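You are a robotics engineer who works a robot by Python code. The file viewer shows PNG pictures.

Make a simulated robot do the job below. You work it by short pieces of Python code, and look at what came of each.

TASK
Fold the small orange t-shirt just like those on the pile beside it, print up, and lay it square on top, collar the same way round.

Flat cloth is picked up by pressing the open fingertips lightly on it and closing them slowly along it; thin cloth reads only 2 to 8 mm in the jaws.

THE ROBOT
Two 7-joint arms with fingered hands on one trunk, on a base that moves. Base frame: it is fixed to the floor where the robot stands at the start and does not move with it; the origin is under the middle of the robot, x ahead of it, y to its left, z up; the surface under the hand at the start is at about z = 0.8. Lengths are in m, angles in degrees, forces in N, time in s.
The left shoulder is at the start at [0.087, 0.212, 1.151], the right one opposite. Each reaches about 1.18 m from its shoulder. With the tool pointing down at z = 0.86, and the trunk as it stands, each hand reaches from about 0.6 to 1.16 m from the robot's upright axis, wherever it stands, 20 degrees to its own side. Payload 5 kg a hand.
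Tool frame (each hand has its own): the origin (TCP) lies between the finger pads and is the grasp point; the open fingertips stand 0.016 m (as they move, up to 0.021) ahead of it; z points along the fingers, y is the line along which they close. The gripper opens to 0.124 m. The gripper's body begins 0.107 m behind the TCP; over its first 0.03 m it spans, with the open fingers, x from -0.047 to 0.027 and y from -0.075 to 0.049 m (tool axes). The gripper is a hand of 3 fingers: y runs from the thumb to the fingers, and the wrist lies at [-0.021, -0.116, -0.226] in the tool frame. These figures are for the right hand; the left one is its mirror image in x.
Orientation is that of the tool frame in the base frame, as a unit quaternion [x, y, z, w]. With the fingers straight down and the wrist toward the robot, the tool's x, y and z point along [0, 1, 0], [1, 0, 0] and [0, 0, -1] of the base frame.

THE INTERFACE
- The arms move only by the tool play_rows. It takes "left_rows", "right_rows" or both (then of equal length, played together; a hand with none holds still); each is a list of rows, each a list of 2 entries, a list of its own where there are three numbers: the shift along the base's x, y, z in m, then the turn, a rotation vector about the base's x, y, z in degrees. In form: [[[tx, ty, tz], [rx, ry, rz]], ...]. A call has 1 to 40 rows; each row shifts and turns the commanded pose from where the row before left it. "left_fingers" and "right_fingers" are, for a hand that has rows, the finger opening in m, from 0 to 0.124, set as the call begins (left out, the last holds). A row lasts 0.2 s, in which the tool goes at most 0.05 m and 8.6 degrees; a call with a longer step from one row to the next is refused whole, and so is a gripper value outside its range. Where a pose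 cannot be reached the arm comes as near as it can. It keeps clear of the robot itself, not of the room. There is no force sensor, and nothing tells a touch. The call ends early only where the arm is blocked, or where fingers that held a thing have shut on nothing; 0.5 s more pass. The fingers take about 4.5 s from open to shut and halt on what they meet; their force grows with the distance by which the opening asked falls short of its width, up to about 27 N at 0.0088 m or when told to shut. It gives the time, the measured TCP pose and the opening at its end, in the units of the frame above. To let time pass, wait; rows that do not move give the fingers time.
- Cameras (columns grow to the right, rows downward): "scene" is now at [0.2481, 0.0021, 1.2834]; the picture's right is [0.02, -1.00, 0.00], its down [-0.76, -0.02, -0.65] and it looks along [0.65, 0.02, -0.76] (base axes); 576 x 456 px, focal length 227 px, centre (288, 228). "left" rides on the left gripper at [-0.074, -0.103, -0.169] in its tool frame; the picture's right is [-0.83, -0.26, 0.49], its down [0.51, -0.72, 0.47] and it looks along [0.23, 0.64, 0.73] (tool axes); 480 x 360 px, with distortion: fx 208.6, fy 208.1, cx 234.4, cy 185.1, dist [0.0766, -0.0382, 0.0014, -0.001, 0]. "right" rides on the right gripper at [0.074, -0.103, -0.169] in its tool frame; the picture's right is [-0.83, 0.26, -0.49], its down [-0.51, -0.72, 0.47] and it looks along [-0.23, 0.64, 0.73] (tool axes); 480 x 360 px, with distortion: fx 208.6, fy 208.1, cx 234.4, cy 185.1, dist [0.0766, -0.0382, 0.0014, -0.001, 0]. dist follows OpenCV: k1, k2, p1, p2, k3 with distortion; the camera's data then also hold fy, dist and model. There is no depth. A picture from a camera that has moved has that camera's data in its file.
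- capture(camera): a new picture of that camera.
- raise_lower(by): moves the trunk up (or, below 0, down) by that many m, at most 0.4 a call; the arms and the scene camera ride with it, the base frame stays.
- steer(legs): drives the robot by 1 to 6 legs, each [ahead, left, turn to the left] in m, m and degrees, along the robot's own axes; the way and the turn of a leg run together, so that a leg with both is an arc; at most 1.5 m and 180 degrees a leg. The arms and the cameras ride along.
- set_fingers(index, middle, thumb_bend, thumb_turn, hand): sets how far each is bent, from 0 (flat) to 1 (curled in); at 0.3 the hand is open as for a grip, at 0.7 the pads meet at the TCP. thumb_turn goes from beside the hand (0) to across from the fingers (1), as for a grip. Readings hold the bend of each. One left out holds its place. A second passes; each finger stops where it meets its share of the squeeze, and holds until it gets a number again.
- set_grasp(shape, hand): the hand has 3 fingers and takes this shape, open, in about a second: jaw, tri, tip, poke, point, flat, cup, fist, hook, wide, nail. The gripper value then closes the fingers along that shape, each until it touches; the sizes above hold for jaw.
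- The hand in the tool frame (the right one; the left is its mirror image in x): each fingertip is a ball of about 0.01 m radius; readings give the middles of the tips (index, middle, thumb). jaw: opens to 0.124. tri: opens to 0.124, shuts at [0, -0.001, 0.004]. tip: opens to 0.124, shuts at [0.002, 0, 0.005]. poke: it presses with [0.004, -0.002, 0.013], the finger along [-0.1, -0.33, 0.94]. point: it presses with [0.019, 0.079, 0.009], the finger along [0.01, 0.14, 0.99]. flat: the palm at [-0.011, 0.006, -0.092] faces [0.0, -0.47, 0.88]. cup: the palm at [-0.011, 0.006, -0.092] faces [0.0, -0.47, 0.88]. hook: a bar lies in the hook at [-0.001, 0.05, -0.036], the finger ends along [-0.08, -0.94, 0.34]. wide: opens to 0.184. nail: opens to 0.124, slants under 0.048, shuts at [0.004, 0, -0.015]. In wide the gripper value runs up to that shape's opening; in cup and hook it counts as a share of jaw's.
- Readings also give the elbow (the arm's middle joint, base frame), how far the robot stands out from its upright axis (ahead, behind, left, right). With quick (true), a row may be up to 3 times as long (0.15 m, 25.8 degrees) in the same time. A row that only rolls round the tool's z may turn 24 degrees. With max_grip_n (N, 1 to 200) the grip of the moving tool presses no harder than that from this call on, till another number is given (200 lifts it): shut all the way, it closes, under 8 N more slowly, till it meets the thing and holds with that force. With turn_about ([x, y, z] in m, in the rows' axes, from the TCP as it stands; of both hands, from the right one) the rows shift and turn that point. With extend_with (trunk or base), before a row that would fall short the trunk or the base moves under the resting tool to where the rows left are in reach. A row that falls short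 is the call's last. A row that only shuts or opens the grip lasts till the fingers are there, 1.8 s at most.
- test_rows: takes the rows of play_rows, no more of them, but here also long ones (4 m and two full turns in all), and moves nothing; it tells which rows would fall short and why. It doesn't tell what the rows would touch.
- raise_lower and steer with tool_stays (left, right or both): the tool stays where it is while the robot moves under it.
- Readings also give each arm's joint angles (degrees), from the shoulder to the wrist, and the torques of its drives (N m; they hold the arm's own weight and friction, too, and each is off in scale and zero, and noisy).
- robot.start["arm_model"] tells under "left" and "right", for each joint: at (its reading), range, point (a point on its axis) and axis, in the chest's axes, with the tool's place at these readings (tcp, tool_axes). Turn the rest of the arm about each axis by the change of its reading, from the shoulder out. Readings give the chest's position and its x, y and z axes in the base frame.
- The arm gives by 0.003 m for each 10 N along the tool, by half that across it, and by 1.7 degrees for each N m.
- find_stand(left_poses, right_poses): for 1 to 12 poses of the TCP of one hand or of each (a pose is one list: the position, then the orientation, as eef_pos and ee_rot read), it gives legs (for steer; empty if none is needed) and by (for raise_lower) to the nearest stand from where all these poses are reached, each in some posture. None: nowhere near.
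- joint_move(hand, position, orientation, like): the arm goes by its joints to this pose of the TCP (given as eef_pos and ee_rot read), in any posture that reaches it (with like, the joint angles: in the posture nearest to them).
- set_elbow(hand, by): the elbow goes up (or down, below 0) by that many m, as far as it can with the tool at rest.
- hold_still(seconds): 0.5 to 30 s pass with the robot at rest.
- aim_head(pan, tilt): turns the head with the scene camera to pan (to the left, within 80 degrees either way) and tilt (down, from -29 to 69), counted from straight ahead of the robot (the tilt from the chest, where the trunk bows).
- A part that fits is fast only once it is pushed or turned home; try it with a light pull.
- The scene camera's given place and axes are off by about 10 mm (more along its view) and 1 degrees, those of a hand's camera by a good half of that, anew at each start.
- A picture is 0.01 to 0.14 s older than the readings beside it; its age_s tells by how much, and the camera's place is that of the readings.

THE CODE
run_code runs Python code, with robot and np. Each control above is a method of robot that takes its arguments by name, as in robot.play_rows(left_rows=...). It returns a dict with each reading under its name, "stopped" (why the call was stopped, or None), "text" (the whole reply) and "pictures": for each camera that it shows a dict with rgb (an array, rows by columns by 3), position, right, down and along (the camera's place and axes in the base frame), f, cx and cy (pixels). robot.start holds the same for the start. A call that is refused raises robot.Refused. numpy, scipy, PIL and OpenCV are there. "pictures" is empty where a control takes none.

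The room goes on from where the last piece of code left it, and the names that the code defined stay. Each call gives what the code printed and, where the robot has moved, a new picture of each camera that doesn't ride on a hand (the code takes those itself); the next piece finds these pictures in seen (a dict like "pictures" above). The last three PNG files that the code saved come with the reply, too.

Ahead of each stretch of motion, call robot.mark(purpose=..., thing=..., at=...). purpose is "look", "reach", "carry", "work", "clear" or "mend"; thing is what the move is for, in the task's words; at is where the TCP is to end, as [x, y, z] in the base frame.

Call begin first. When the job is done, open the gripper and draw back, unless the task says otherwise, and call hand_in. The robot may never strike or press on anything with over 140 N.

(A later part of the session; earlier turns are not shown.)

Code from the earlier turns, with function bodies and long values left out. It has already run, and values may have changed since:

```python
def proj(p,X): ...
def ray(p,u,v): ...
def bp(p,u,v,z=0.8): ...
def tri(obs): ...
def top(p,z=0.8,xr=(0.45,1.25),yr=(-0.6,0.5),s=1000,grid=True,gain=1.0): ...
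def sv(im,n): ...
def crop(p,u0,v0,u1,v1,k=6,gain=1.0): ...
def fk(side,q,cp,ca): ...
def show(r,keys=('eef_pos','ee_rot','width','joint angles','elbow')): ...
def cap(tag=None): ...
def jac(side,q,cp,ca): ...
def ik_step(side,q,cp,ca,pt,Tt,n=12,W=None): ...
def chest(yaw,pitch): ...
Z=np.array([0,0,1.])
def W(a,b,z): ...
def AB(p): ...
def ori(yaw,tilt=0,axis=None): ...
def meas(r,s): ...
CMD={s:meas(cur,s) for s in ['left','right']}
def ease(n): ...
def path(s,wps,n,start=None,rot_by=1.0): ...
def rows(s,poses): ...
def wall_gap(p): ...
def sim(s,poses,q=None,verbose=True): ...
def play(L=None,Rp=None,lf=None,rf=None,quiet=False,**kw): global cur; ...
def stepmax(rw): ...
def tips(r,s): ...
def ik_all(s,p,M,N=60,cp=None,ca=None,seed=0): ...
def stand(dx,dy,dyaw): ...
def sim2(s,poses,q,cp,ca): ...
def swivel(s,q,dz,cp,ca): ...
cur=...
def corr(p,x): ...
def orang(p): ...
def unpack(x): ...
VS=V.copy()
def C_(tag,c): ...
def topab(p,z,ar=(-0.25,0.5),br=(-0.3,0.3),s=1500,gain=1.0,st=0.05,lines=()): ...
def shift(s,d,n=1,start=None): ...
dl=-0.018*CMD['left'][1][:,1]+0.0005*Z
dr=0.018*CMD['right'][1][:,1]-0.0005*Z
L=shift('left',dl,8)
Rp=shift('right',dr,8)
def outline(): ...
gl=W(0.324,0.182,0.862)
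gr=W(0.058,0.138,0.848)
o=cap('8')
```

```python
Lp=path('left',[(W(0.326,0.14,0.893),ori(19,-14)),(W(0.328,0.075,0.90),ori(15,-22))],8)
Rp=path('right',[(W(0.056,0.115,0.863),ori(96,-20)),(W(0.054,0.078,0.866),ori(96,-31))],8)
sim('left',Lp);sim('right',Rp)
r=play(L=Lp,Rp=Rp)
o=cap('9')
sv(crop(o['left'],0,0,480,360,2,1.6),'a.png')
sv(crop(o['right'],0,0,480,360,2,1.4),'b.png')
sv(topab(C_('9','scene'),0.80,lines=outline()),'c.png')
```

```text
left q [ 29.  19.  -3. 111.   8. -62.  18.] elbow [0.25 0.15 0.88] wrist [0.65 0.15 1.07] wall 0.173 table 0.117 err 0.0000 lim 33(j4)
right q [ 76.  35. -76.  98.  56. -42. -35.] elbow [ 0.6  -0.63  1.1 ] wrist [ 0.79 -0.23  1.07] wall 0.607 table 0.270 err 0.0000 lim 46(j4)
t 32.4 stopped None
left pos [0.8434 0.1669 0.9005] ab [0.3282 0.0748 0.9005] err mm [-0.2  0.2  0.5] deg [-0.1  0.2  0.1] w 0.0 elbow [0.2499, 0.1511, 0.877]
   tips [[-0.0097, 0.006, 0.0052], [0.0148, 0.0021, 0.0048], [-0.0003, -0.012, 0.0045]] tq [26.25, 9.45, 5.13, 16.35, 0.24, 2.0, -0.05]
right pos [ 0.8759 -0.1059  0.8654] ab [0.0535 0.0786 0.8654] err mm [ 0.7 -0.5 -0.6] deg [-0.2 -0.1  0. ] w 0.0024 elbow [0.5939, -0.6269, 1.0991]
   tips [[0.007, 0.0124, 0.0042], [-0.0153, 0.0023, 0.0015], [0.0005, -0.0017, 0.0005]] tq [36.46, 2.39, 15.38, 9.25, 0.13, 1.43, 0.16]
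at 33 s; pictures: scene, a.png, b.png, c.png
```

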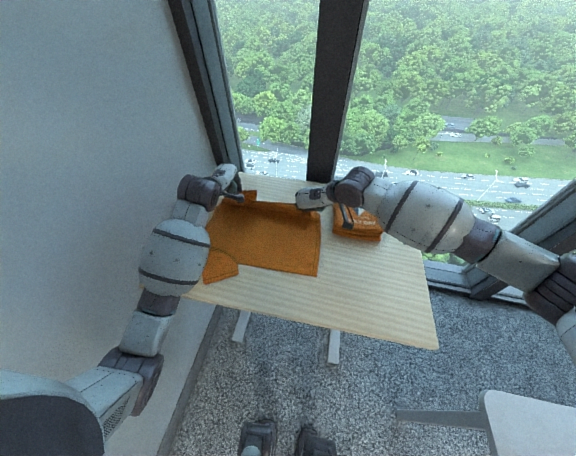

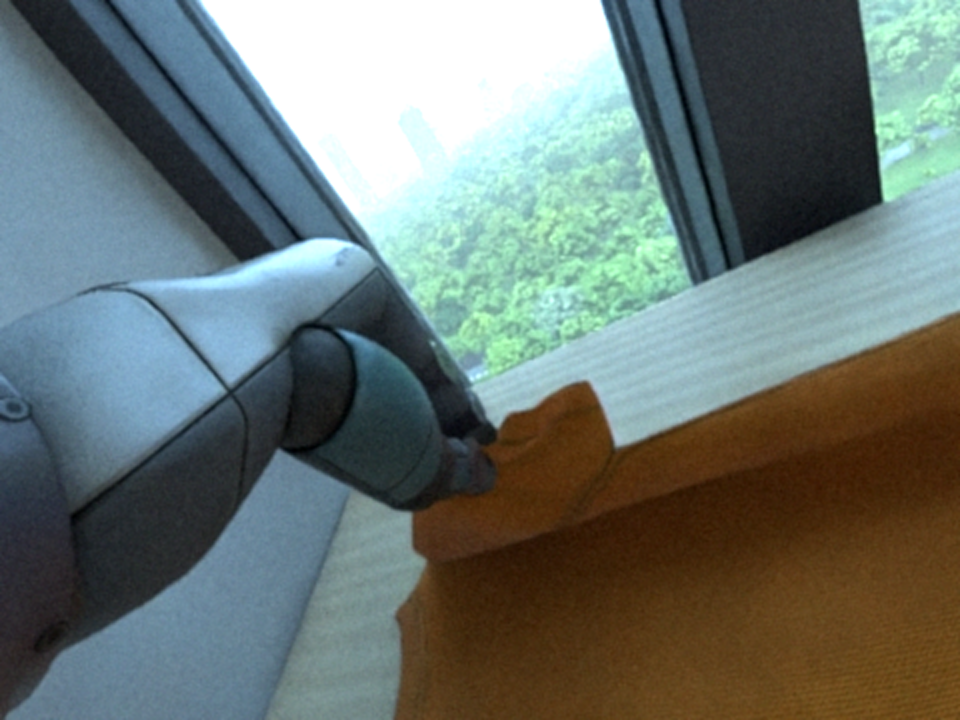

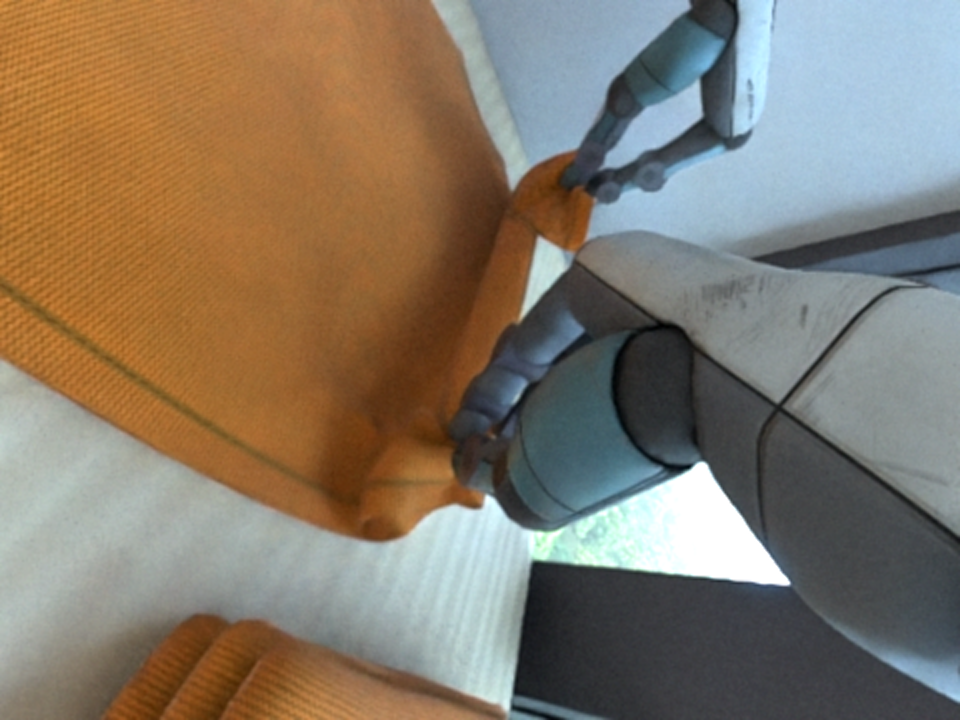

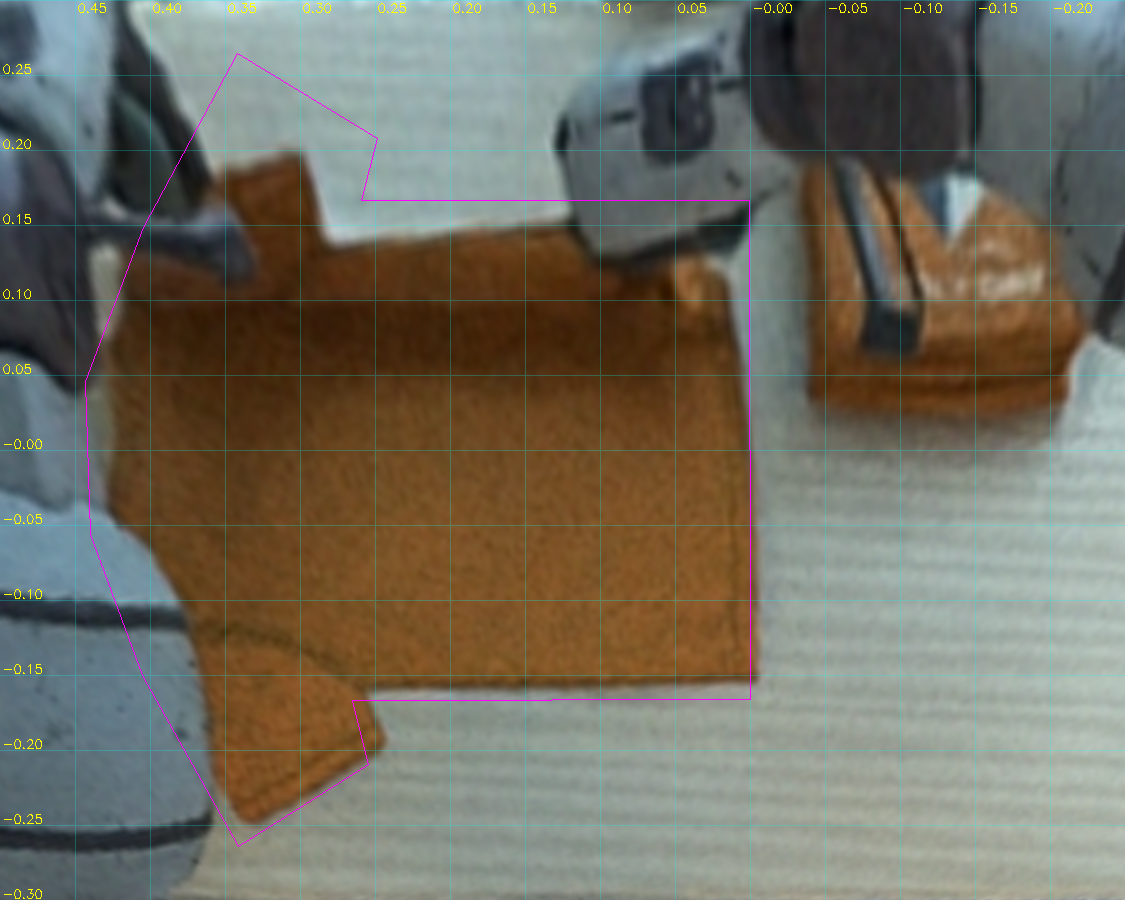

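```python
Lp=path('left',[(W(0.329,0.03,0.877),ori(11,-29)),(W(0.330,0.003,0.842),ori(8,-35))],8)
Rp=path('right',[(W(0.052,0.056,0.853),ori(96,-44)),(W(0.050,0.043,0.834),ori(96,-56))],8)
ql=sim('left',Lp);qr=sim('right',Rp)
print(np.round(fk('left',ql,np.array(cur['chest position']),cur['chest axes'])[2],3))
print('cams',Lp[-1][0]+Lp[-1][1]@[-0.074,-0.103,-0.169],Rp[-1][0]+Rp[-1][1]@[0.074,-0.103,-0.169])
r=play(L=Lp,Rp=Rp)
o=cap('10')
sv(crop(o['left'],0,0,480,360,2,1.6),'a.png')
sv(crop(o['right'],0,0,480,360,2,1.4),'b.png')
sv(topab(C_('10','scene'),0.805,lines=outline()),'c.png')
```

```text
left q [ 12.  21.  -0. 115.   8. -35.  15.] elbow [0.11 0.15 0.87] wrist [0.55 0.15 0.96] wall 0.162 table 0.121 err 0.0000 lim 28(j4)
right q [ 57.  37. -68. 107.  10. -33. -24.] elbow [ 0.51 -0.65  1.01] wrist [ 0.68 -0.25  0.98] wall 0.611 table 0.178 err 0.0000 lim 37(j4)
[[ 0.166 -0.097  1.317]
 [ 0.154 -0.014  1.317]
 [ 0.131  0.033  1.184]
 [ 0.113  0.149  0.868]
 [ 0.258  0.16   0.876]
 [ 0.546  0.155  0.96 ]
 [ 0.598  0.162  0.943]]
cams [0.60173649 0.06535582 0.92287561] [ 0.67111103 -0.23448556  0.86715482]
t 34.8 stopped None
left pos [0.772  0.1614 0.8427] ab [0.3302 0.0032 0.8427] err mm [0.2 0.2 0.7] deg [-0.1  0.1 -0. ] w 0.0 elbow [0.1128, 0.1491, 0.8692]
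   tips [[-0.0089, 0.0062, 0.0061], [0.0148, 0.0021, 0.0048], [-0.0003, -0.012, 0.0045]] tq [14.76, 10.92, 5.03, 16.83, 0.33, 1.54, 0.0]
right pos [ 0.8417 -0.1136  0.8338] ab [0.0494 0.0438 0.8338] err mm [ 0.9 -0.5 -0.2] deg [-0.3 -0.2 -0.1] w 0.0024 elbow [0.5071, -0.6532, 1.009]
   tips [[0.007, 0.0124, 0.0042], [-0.0153, 0.0023, 0.0015], [0.0005, -0.0017, 0.0005]] tq [27.84, 5.78, 12.81, 12.59, -0.66, 0.97, 0.22]
at 35 s; pictures: scene, a.png, b.png, c.png
```

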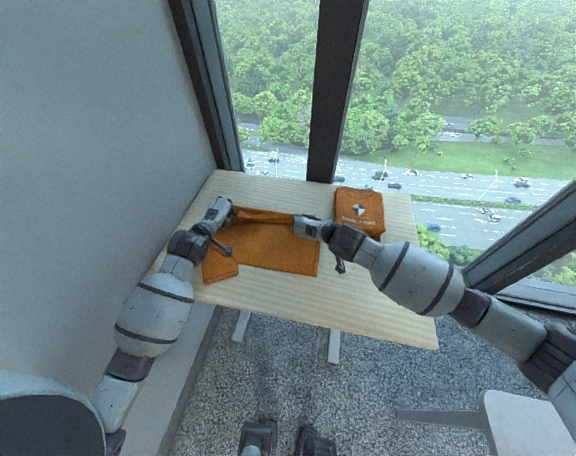

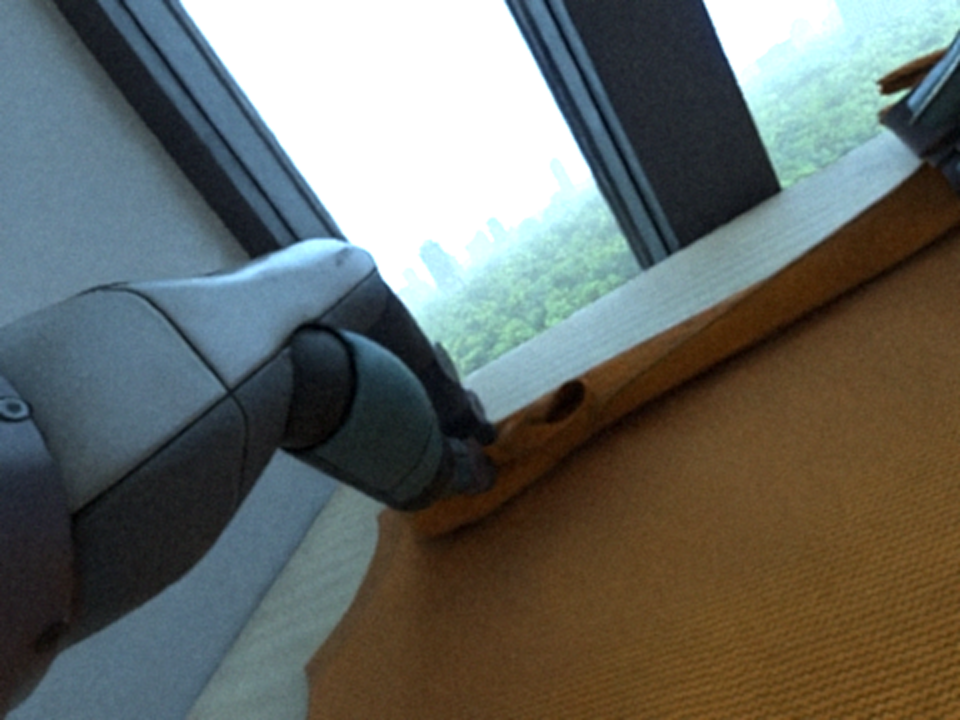

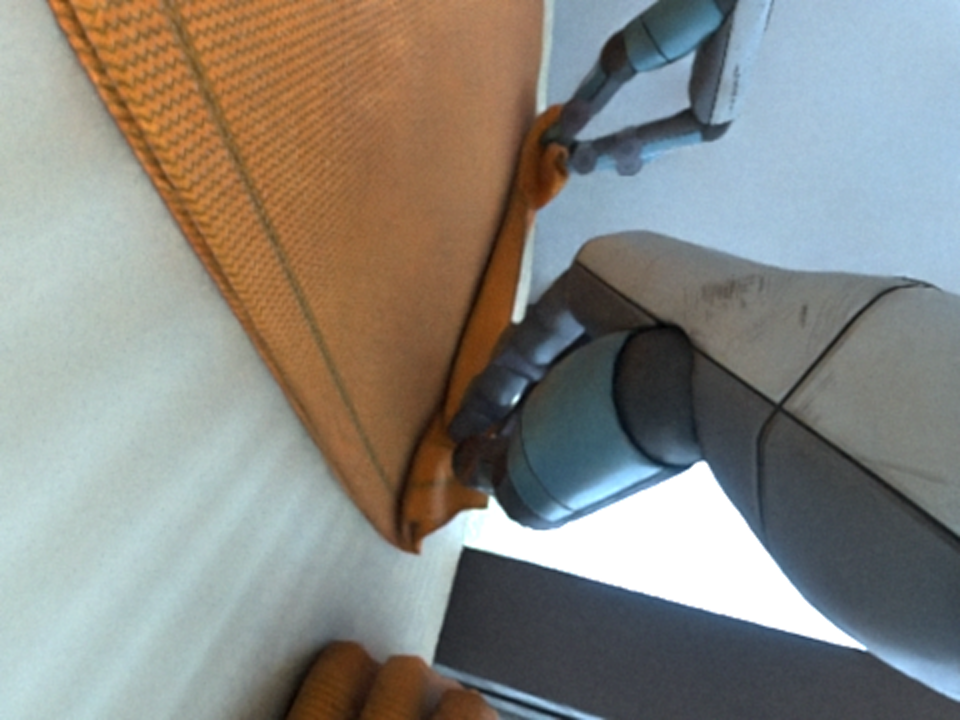

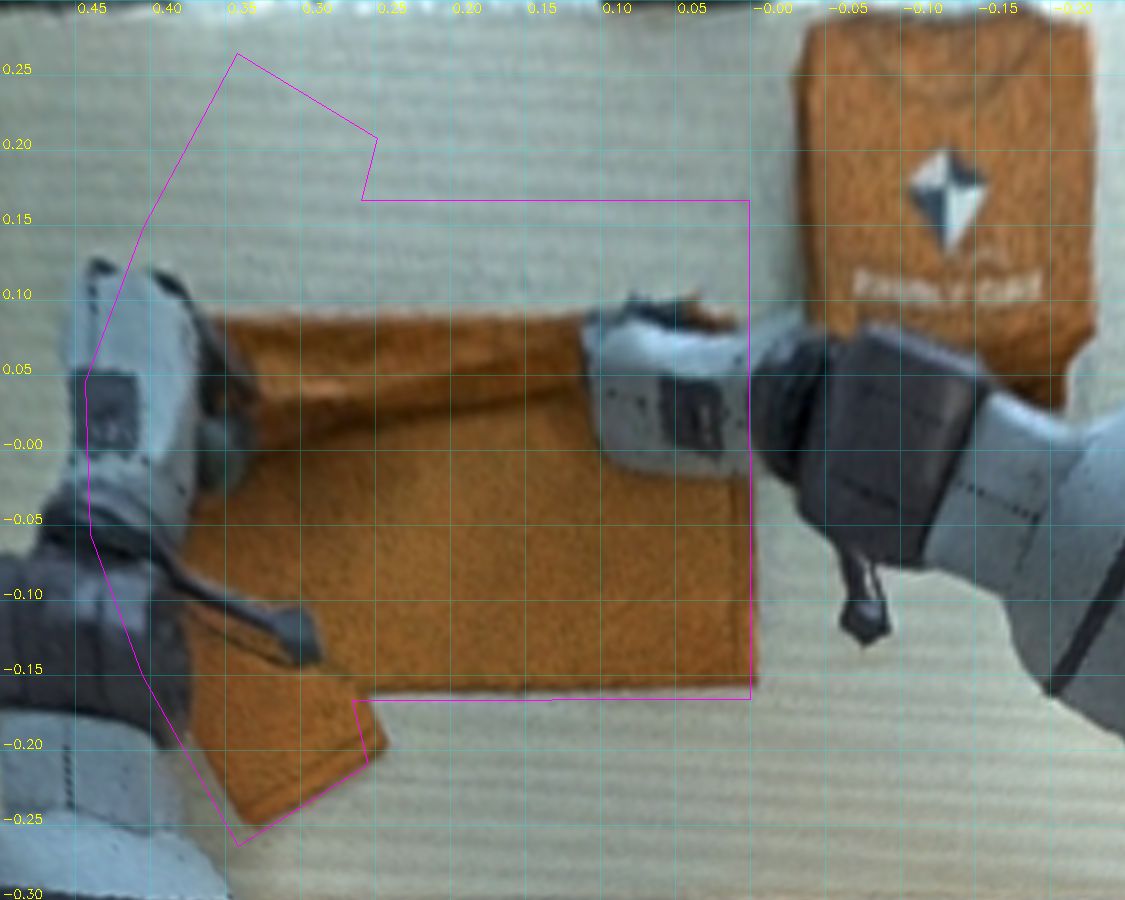

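```python
Lp=path('left',[(W(0.330,0.010,0.830),ori(8,-35))],3)
Rp=path('right',[(W(0.049,0.047,0.828),ori(96,-56))],3)
r=play(L=Lp,Rp=Rp,quiet=True)
robot.mark(purpose='clear',thing='far flap of the small orange t-shirt',at=[float(x) for x in W(0.33,0.0,0.84)])
Lp=path('left',[(W(0.330,0.004,0.838),ori(8,-33))],8)
Rp=path('right',[(W(0.047,0.045,0.830),ori(96,-56))],8)
r=play(L=Lp,Rp=Rp,lf=0.044,rf=0.044)
o=cap('11')
sv(crop(o['left'],0,0,480,360,2,1.6),'a.png')
sv(crop(o['right'],0,0,480,360,2,1.4),'b.png')
sv(topab(C_('11','scene'),0.805,lines=outline()),'c.png')
```

```text
t 37.8 stopped None
left pos [0.7728 0.1612 0.8381] ab [0.3299 0.004  0.8381] err mm [ 0.  -0.1  0.1] deg [ 0.1 -0.1  0.1] w 0.0429 elbow [0.118, 0.152, 0.8702]
   tips [[-0.0087, 0.0323, 0.0054], [0.0155, 0.0315, 0.005], [0.0, -0.0332, 0.0043]] tq [15.55, 11.59, 5.16, 15.74, 0.54, 1.68, -0.12]
right pos [ 0.8437 -0.1168  0.8294] ab [0.046  0.0455 0.8294] err mm [ 0.6 -0.9 -0.6] deg [-0.4 -0.3 -0.1] w 0.0429 elbow [0.506, -0.655, 1.0089]
   tips [[0.0092, 0.0315, 0.0042], [-0.0161, 0.0313, 0.0048], [0.0003, -0.0333, 0.0046]] tq [28.76, 4.72, 12.69, 13.05, -0.51, 1.36, 0.2]
at 38 s; pictures: scene, a.png, b.png, c.png
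```

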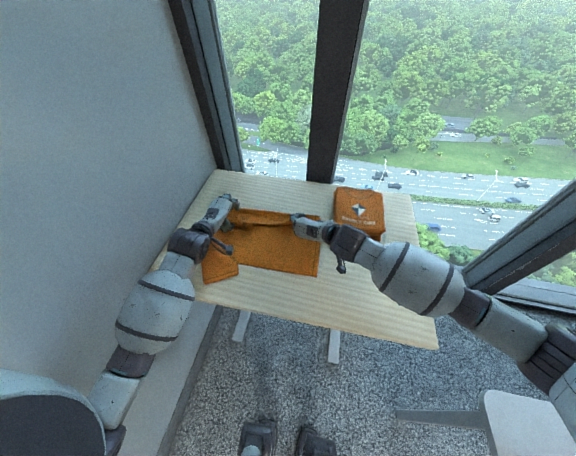

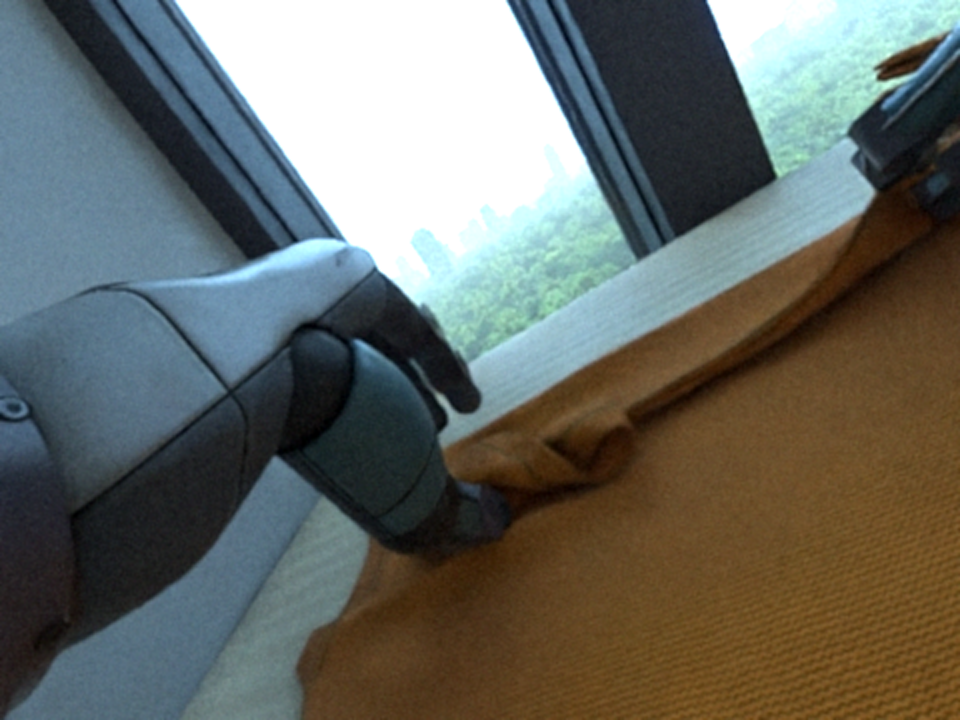

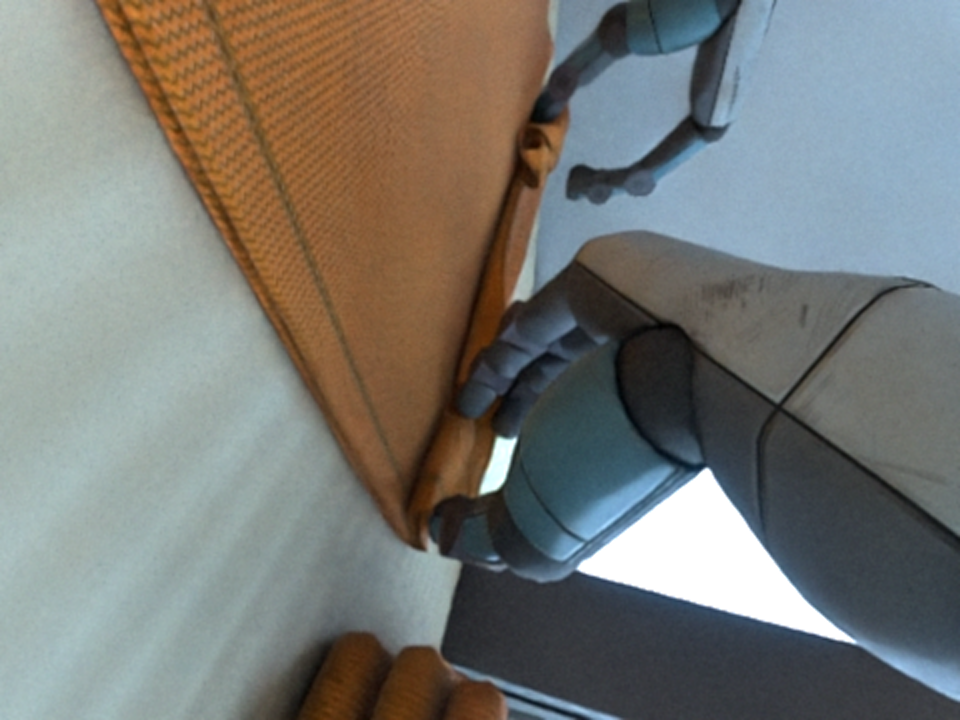

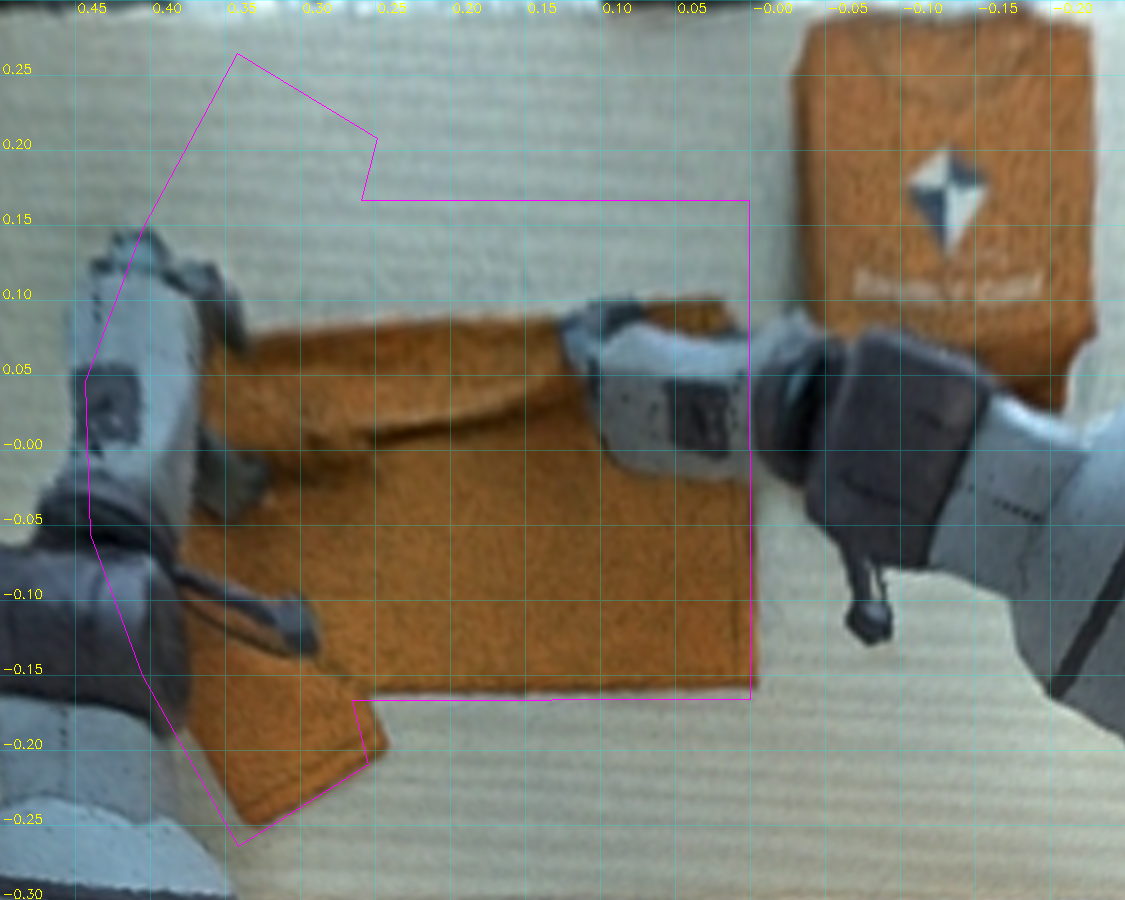

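```python
Lp=path('left',[(W(0.330,-0.05,0.845),ori(8,-27)),(W(0.33,-0.12,0.90),ori(12,-10))],10)
Rp=path('right',[(W(0.046,-0.005,0.838),ori(96,-48)),(W(0.045,-0.09,0.90),ori(96,-15))],10)
ql=sim('left',Lp);qr=sim('right',Rp); print(stepmax(rows('right',Rp)))
robot.mark(purpose='clear',thing='far flap of the small orange t-shirt',at=[float(x) for x in Lp[-1][0]])
r=play(L=Lp,Rp=Rp)
o=cap('12')
sv(crop(o['left'],0,0,480,360,2,1.6),'a.png')
sv(crop(o['right'],0,0,480,360,2,1.4),'b.png')
sv(topab(C_('12','scene'),0.805,lines=outline()),'c.png')
```

```text
left q [ 12.  27.   3. 133.  16. -78.  20.] elbow [0.11 0.2  0.89] wrist [0.49 0.14 1.1 ] wall 0.112 table 0.125 err 0.0000 lim 11(j4)
right q [ 72.  41. -72. 117.  62. -56. -22.] elbow [ 0.56 -0.68  1.1 ] wrist [ 0.68 -0.25  1.12] wall 0.618 table 0.176 err 0.0000 lim 27(j4)
(np.float64(0.02254281506034508), np.float64(7.031326268266764))
t 40.6 stopped None
left pos [0.6486 0.1486 0.9003] ab [ 0.3303 -0.1208  0.9003] err mm [-0.9  0.3  0.3] deg [ 0.3 -0.   0. ] w 0.0424 elbow [0.1089, 0.1982, 0.8901]
   tips [[-0.0087, 0.0323, 0.0054], [0.0155, 0.0315, 0.005], [0.0, -0.0333, 0.0036]] tq [12.89, 14.04, 6.96, 13.67, 0.42, 1.33, -0.11]
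right pos [ 0.7097 -0.1327  0.9   ] ab [ 0.0442 -0.0895  0.9   ] err mm [ 0.6 -0.7 -0. ] deg [-0.2 -0.2  0.3] w 0.0432 elbow [0.564, -0.6761, 1.0969]
   tips [[0.0092, 0.0315, 0.0042], [-0.0161, 0.0313, 0.0048], [0.0003, -0.0333, 0.0046]] tq [30.54, 3.85, 14.26, 9.33, 0.25, 1.23, 0.12]
at 41 s; pictures: scene, a.png, b.png, c.png
```

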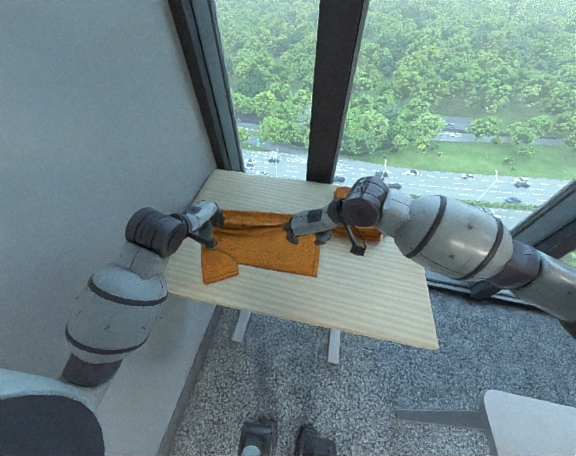

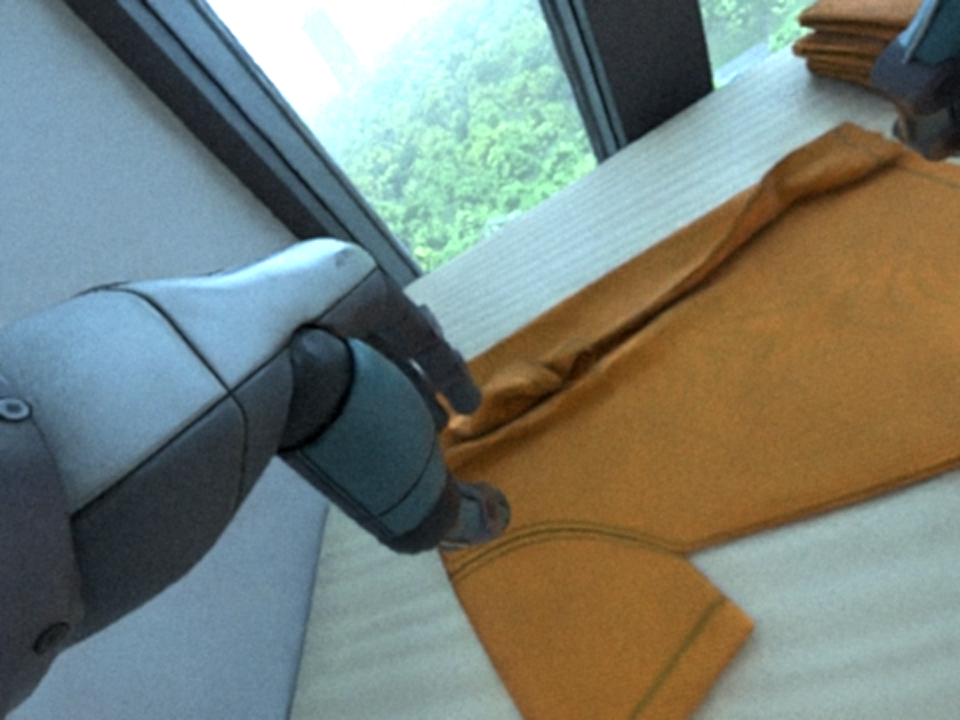

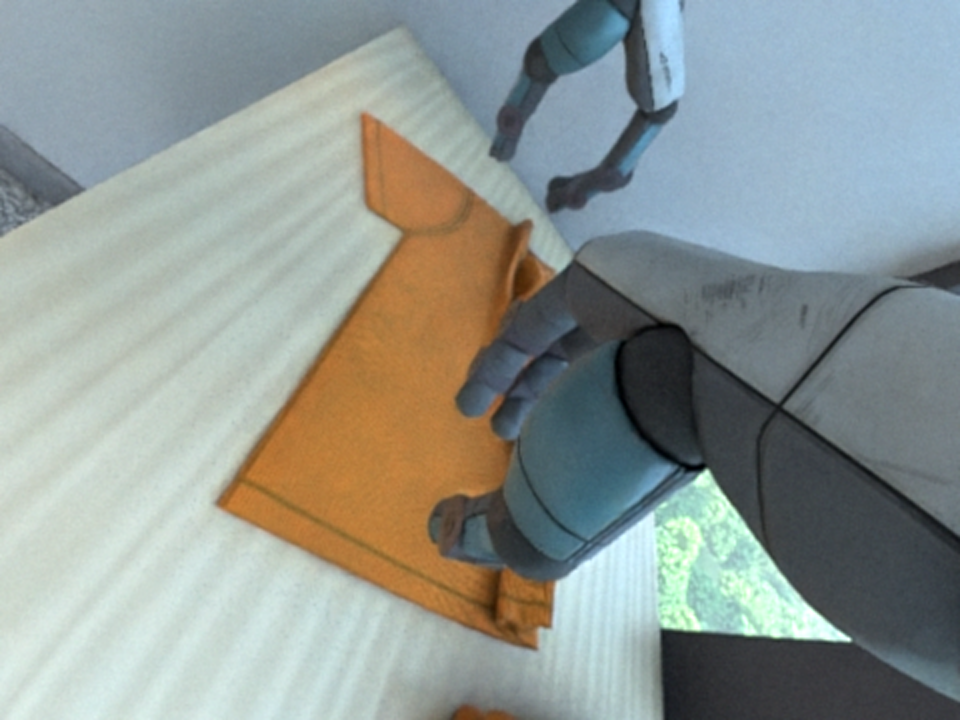

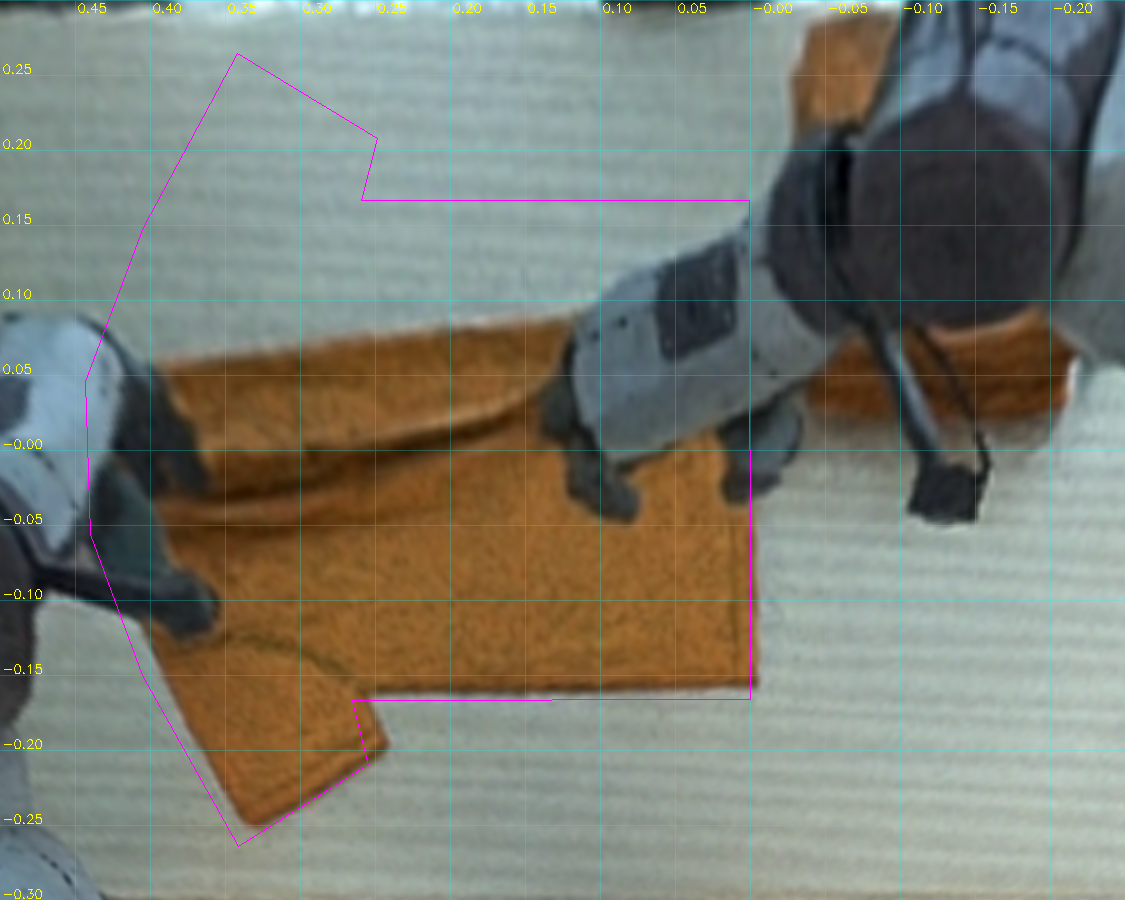

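```python
sv(crop(o['left'],200,40,480,260,5,1.8),'a.png')
sv(np.hstack([crop(o['right'],220,90,310,180,8,1.5),crop(o['right'],210,250,300,340,8,1.5)]),'b.png')
sv(np.vstack([topab(C_('12','left'),0.808,ar=(-0.05,0.5),br=(-0.15,0.15),s=2000,gain=1.8),topab(C_('12','right'),0.808,ar=(-0.05,0.5),br=(-0.15,0.15),s=2000,gain=1.5)]),'c.png')
```

```text
at 41 s; pictures: a.png, b.png, c.png
```

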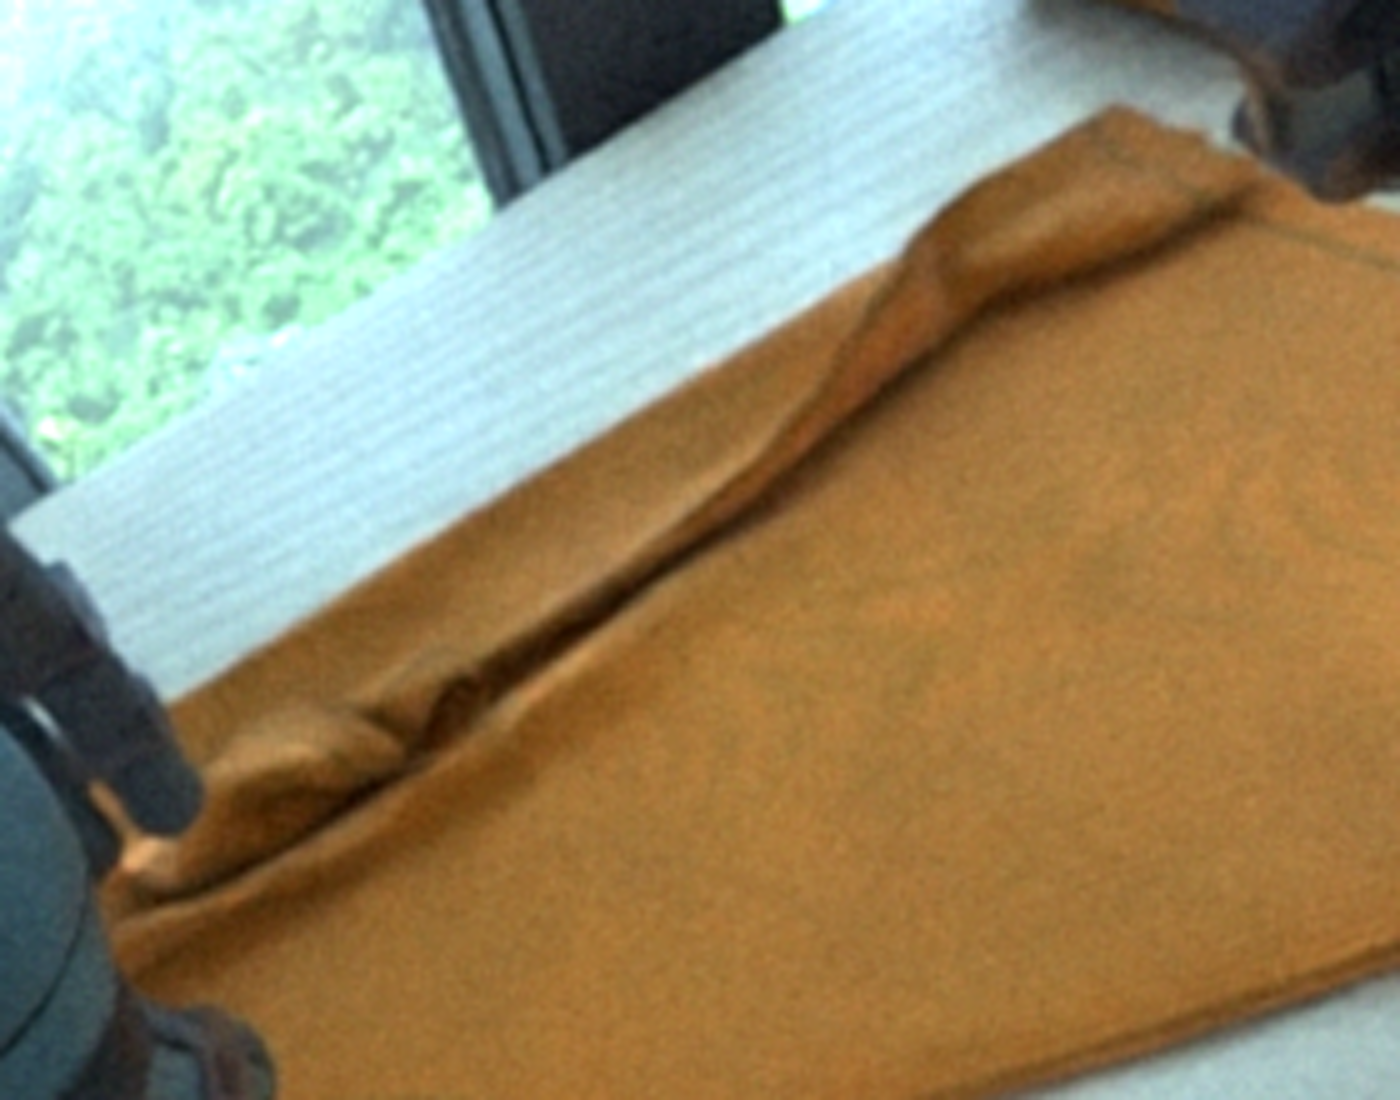

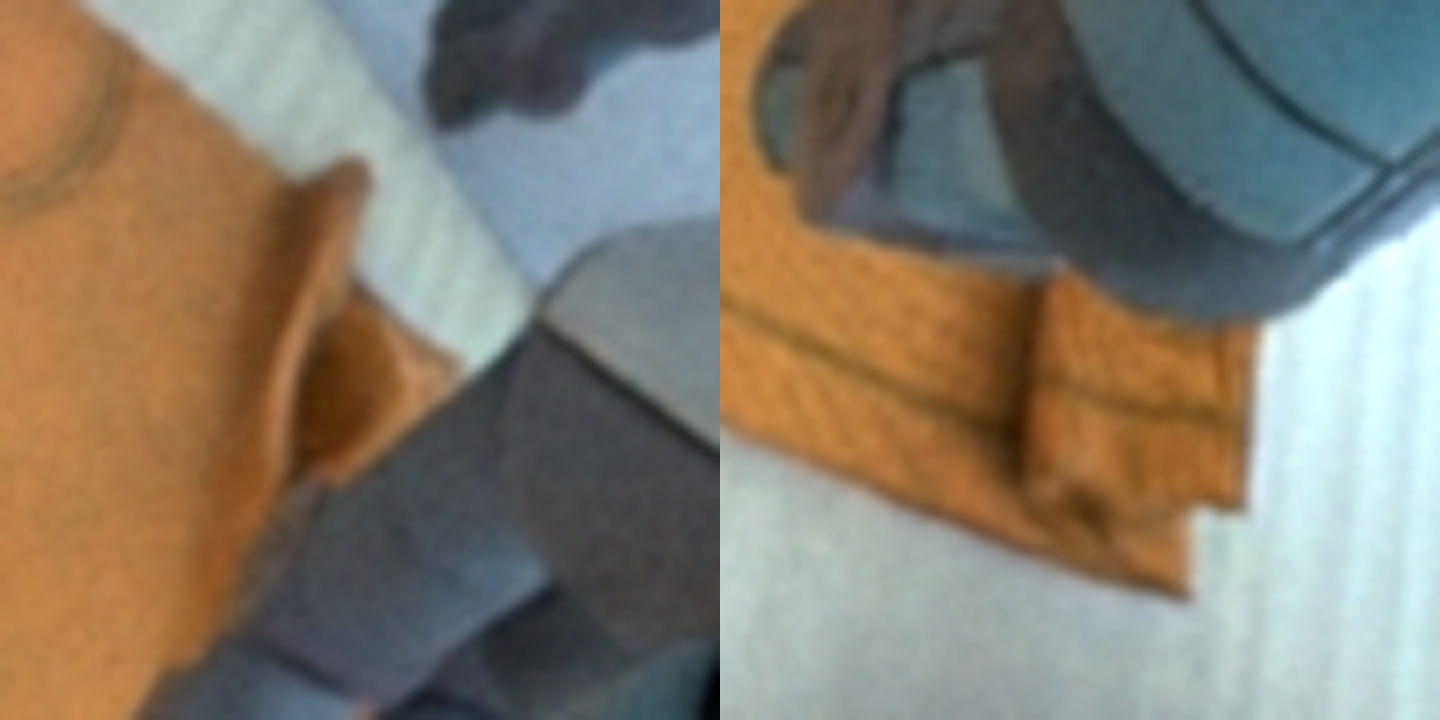

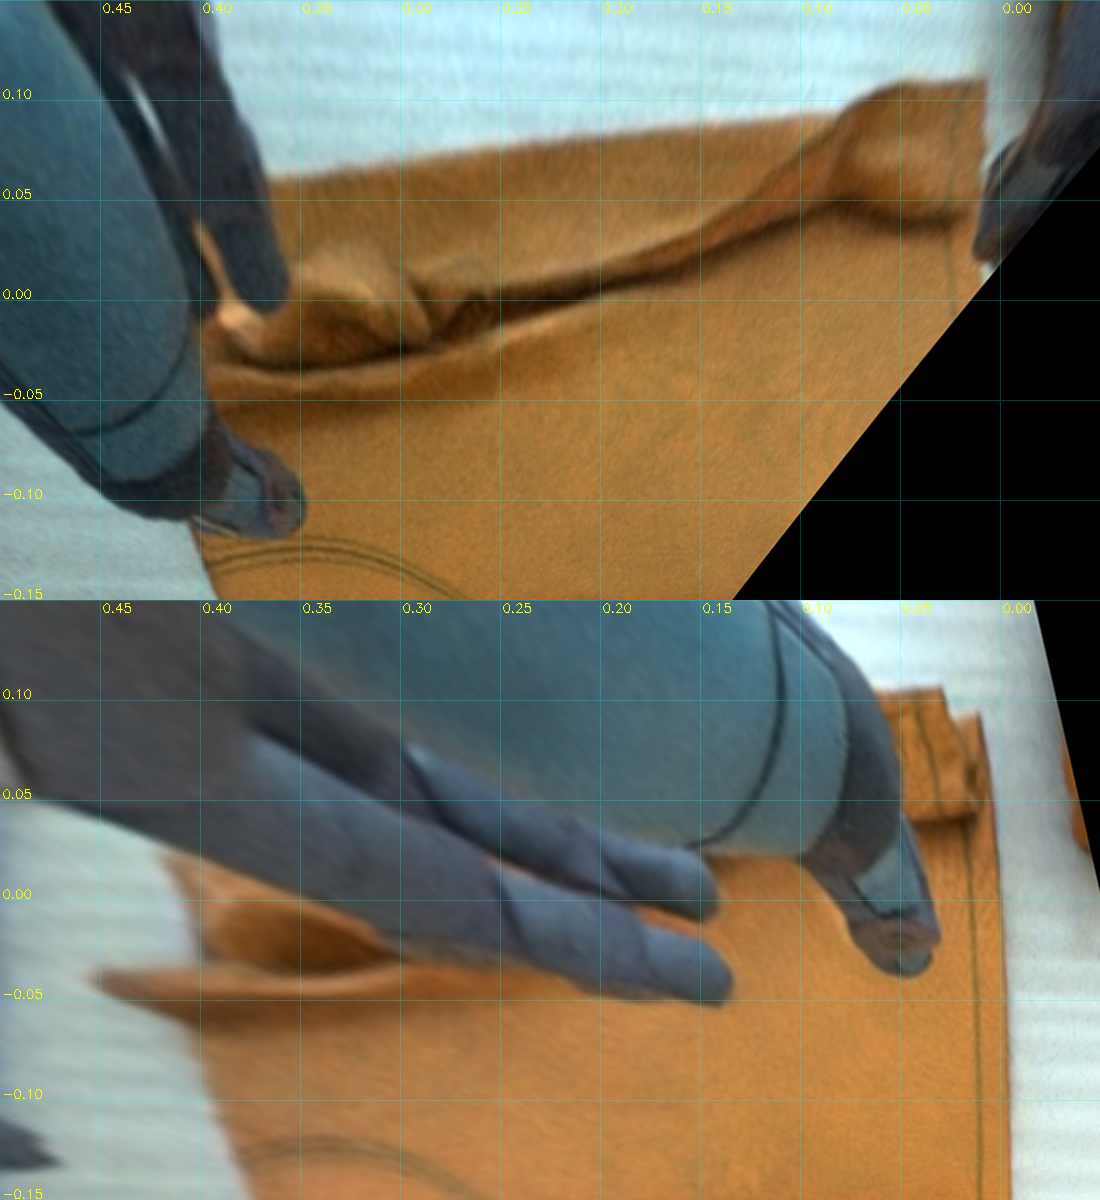

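```python
Lp=path('left',[(W(0.385,0.005,0.885),ori(12,0))],12)
Rp=path('right',[(W(0.085,0.04,0.875),ori(25,0))],13)
Lp=Lp+[Lp[-1]]
ql=sim('left',Lp);qr=sim('right',Rp); print(stepmax(rows('right',Rp)))
robot.mark(purpose='mend',thing='curled far flap of the small orange t-shirt',at=[float(x) for x in Rp[-1][0]])
r=play(L=Lp,Rp=Rp)
o=cap('13')
sv(crop(o['left'],160,100,480,360,4,1.8),'a.png')
sv(crop(o['right'],0,100,320,360,4,1.5),'b.png')
sv(np.vstack([topab(C_('13','left'),0.81,ar=(-0.05,0.5),br=(-0.15,0.15),s=2000,gain=1.8),topab(C_('13','right'),0.81,ar=(-0.05,0.5),br=(-0.15,0.15),s=2000,gain=1.5)]),'c.png')
```

```text
left q [ 32.  29.  -2. 111.  23. -84.  15.] elbow [0.25 0.23 0.92] wrist [0.65 0.21 1.11] wall 0.094 table 0.172 err 0.0000 lim 11(j4)
right q [ 64.  23. -60. 102.  25. -78.  45.] elbow [ 0.57 -0.55  1.01] wrist [ 0.74 -0.15  1.1 ] wall 0.522 table 0.213 err 0.0000 lim 27(j4)
(np.float64(0.015925430685219098), np.float64(8.333115506792371))
t 43.5 stopped None
left pos [0.7673 0.2166 0.8855] ab [0.3856 0.0043 0.8855] err mm [-0.7  0.5  0.5] deg [ 0. -0.  0.] w 0.0424 elbow [0.2509, 0.2319, 0.918]
   tips [[-0.0087, 0.0323, 0.0054], [0.0155, 0.0315, 0.005], [0.0, -0.0333, 0.0036]] tq [23.75, 15.48, 8.23, 14.77, 0.34, 1.26, -0.12]
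right pos [ 0.8347 -0.0795  0.8745] ab [0.084  0.0404 0.8745] err mm [ 0.5 -0.9 -0.5] deg [-0.3  0.2  0.2] w 0.0432 elbow [0.5658, -0.544, 1.0109]
   tips [[0.0092, 0.0315, 0.0042], [-0.0161, 0.0313, 0.0048], [0.0003, -0.0333, 0.0046]] tq [34.94, -0.48, 12.22, 12.8, -0.8, 0.96, 0.18]
at 44 s; pictures: scene, a.png, b.png, c.png
```

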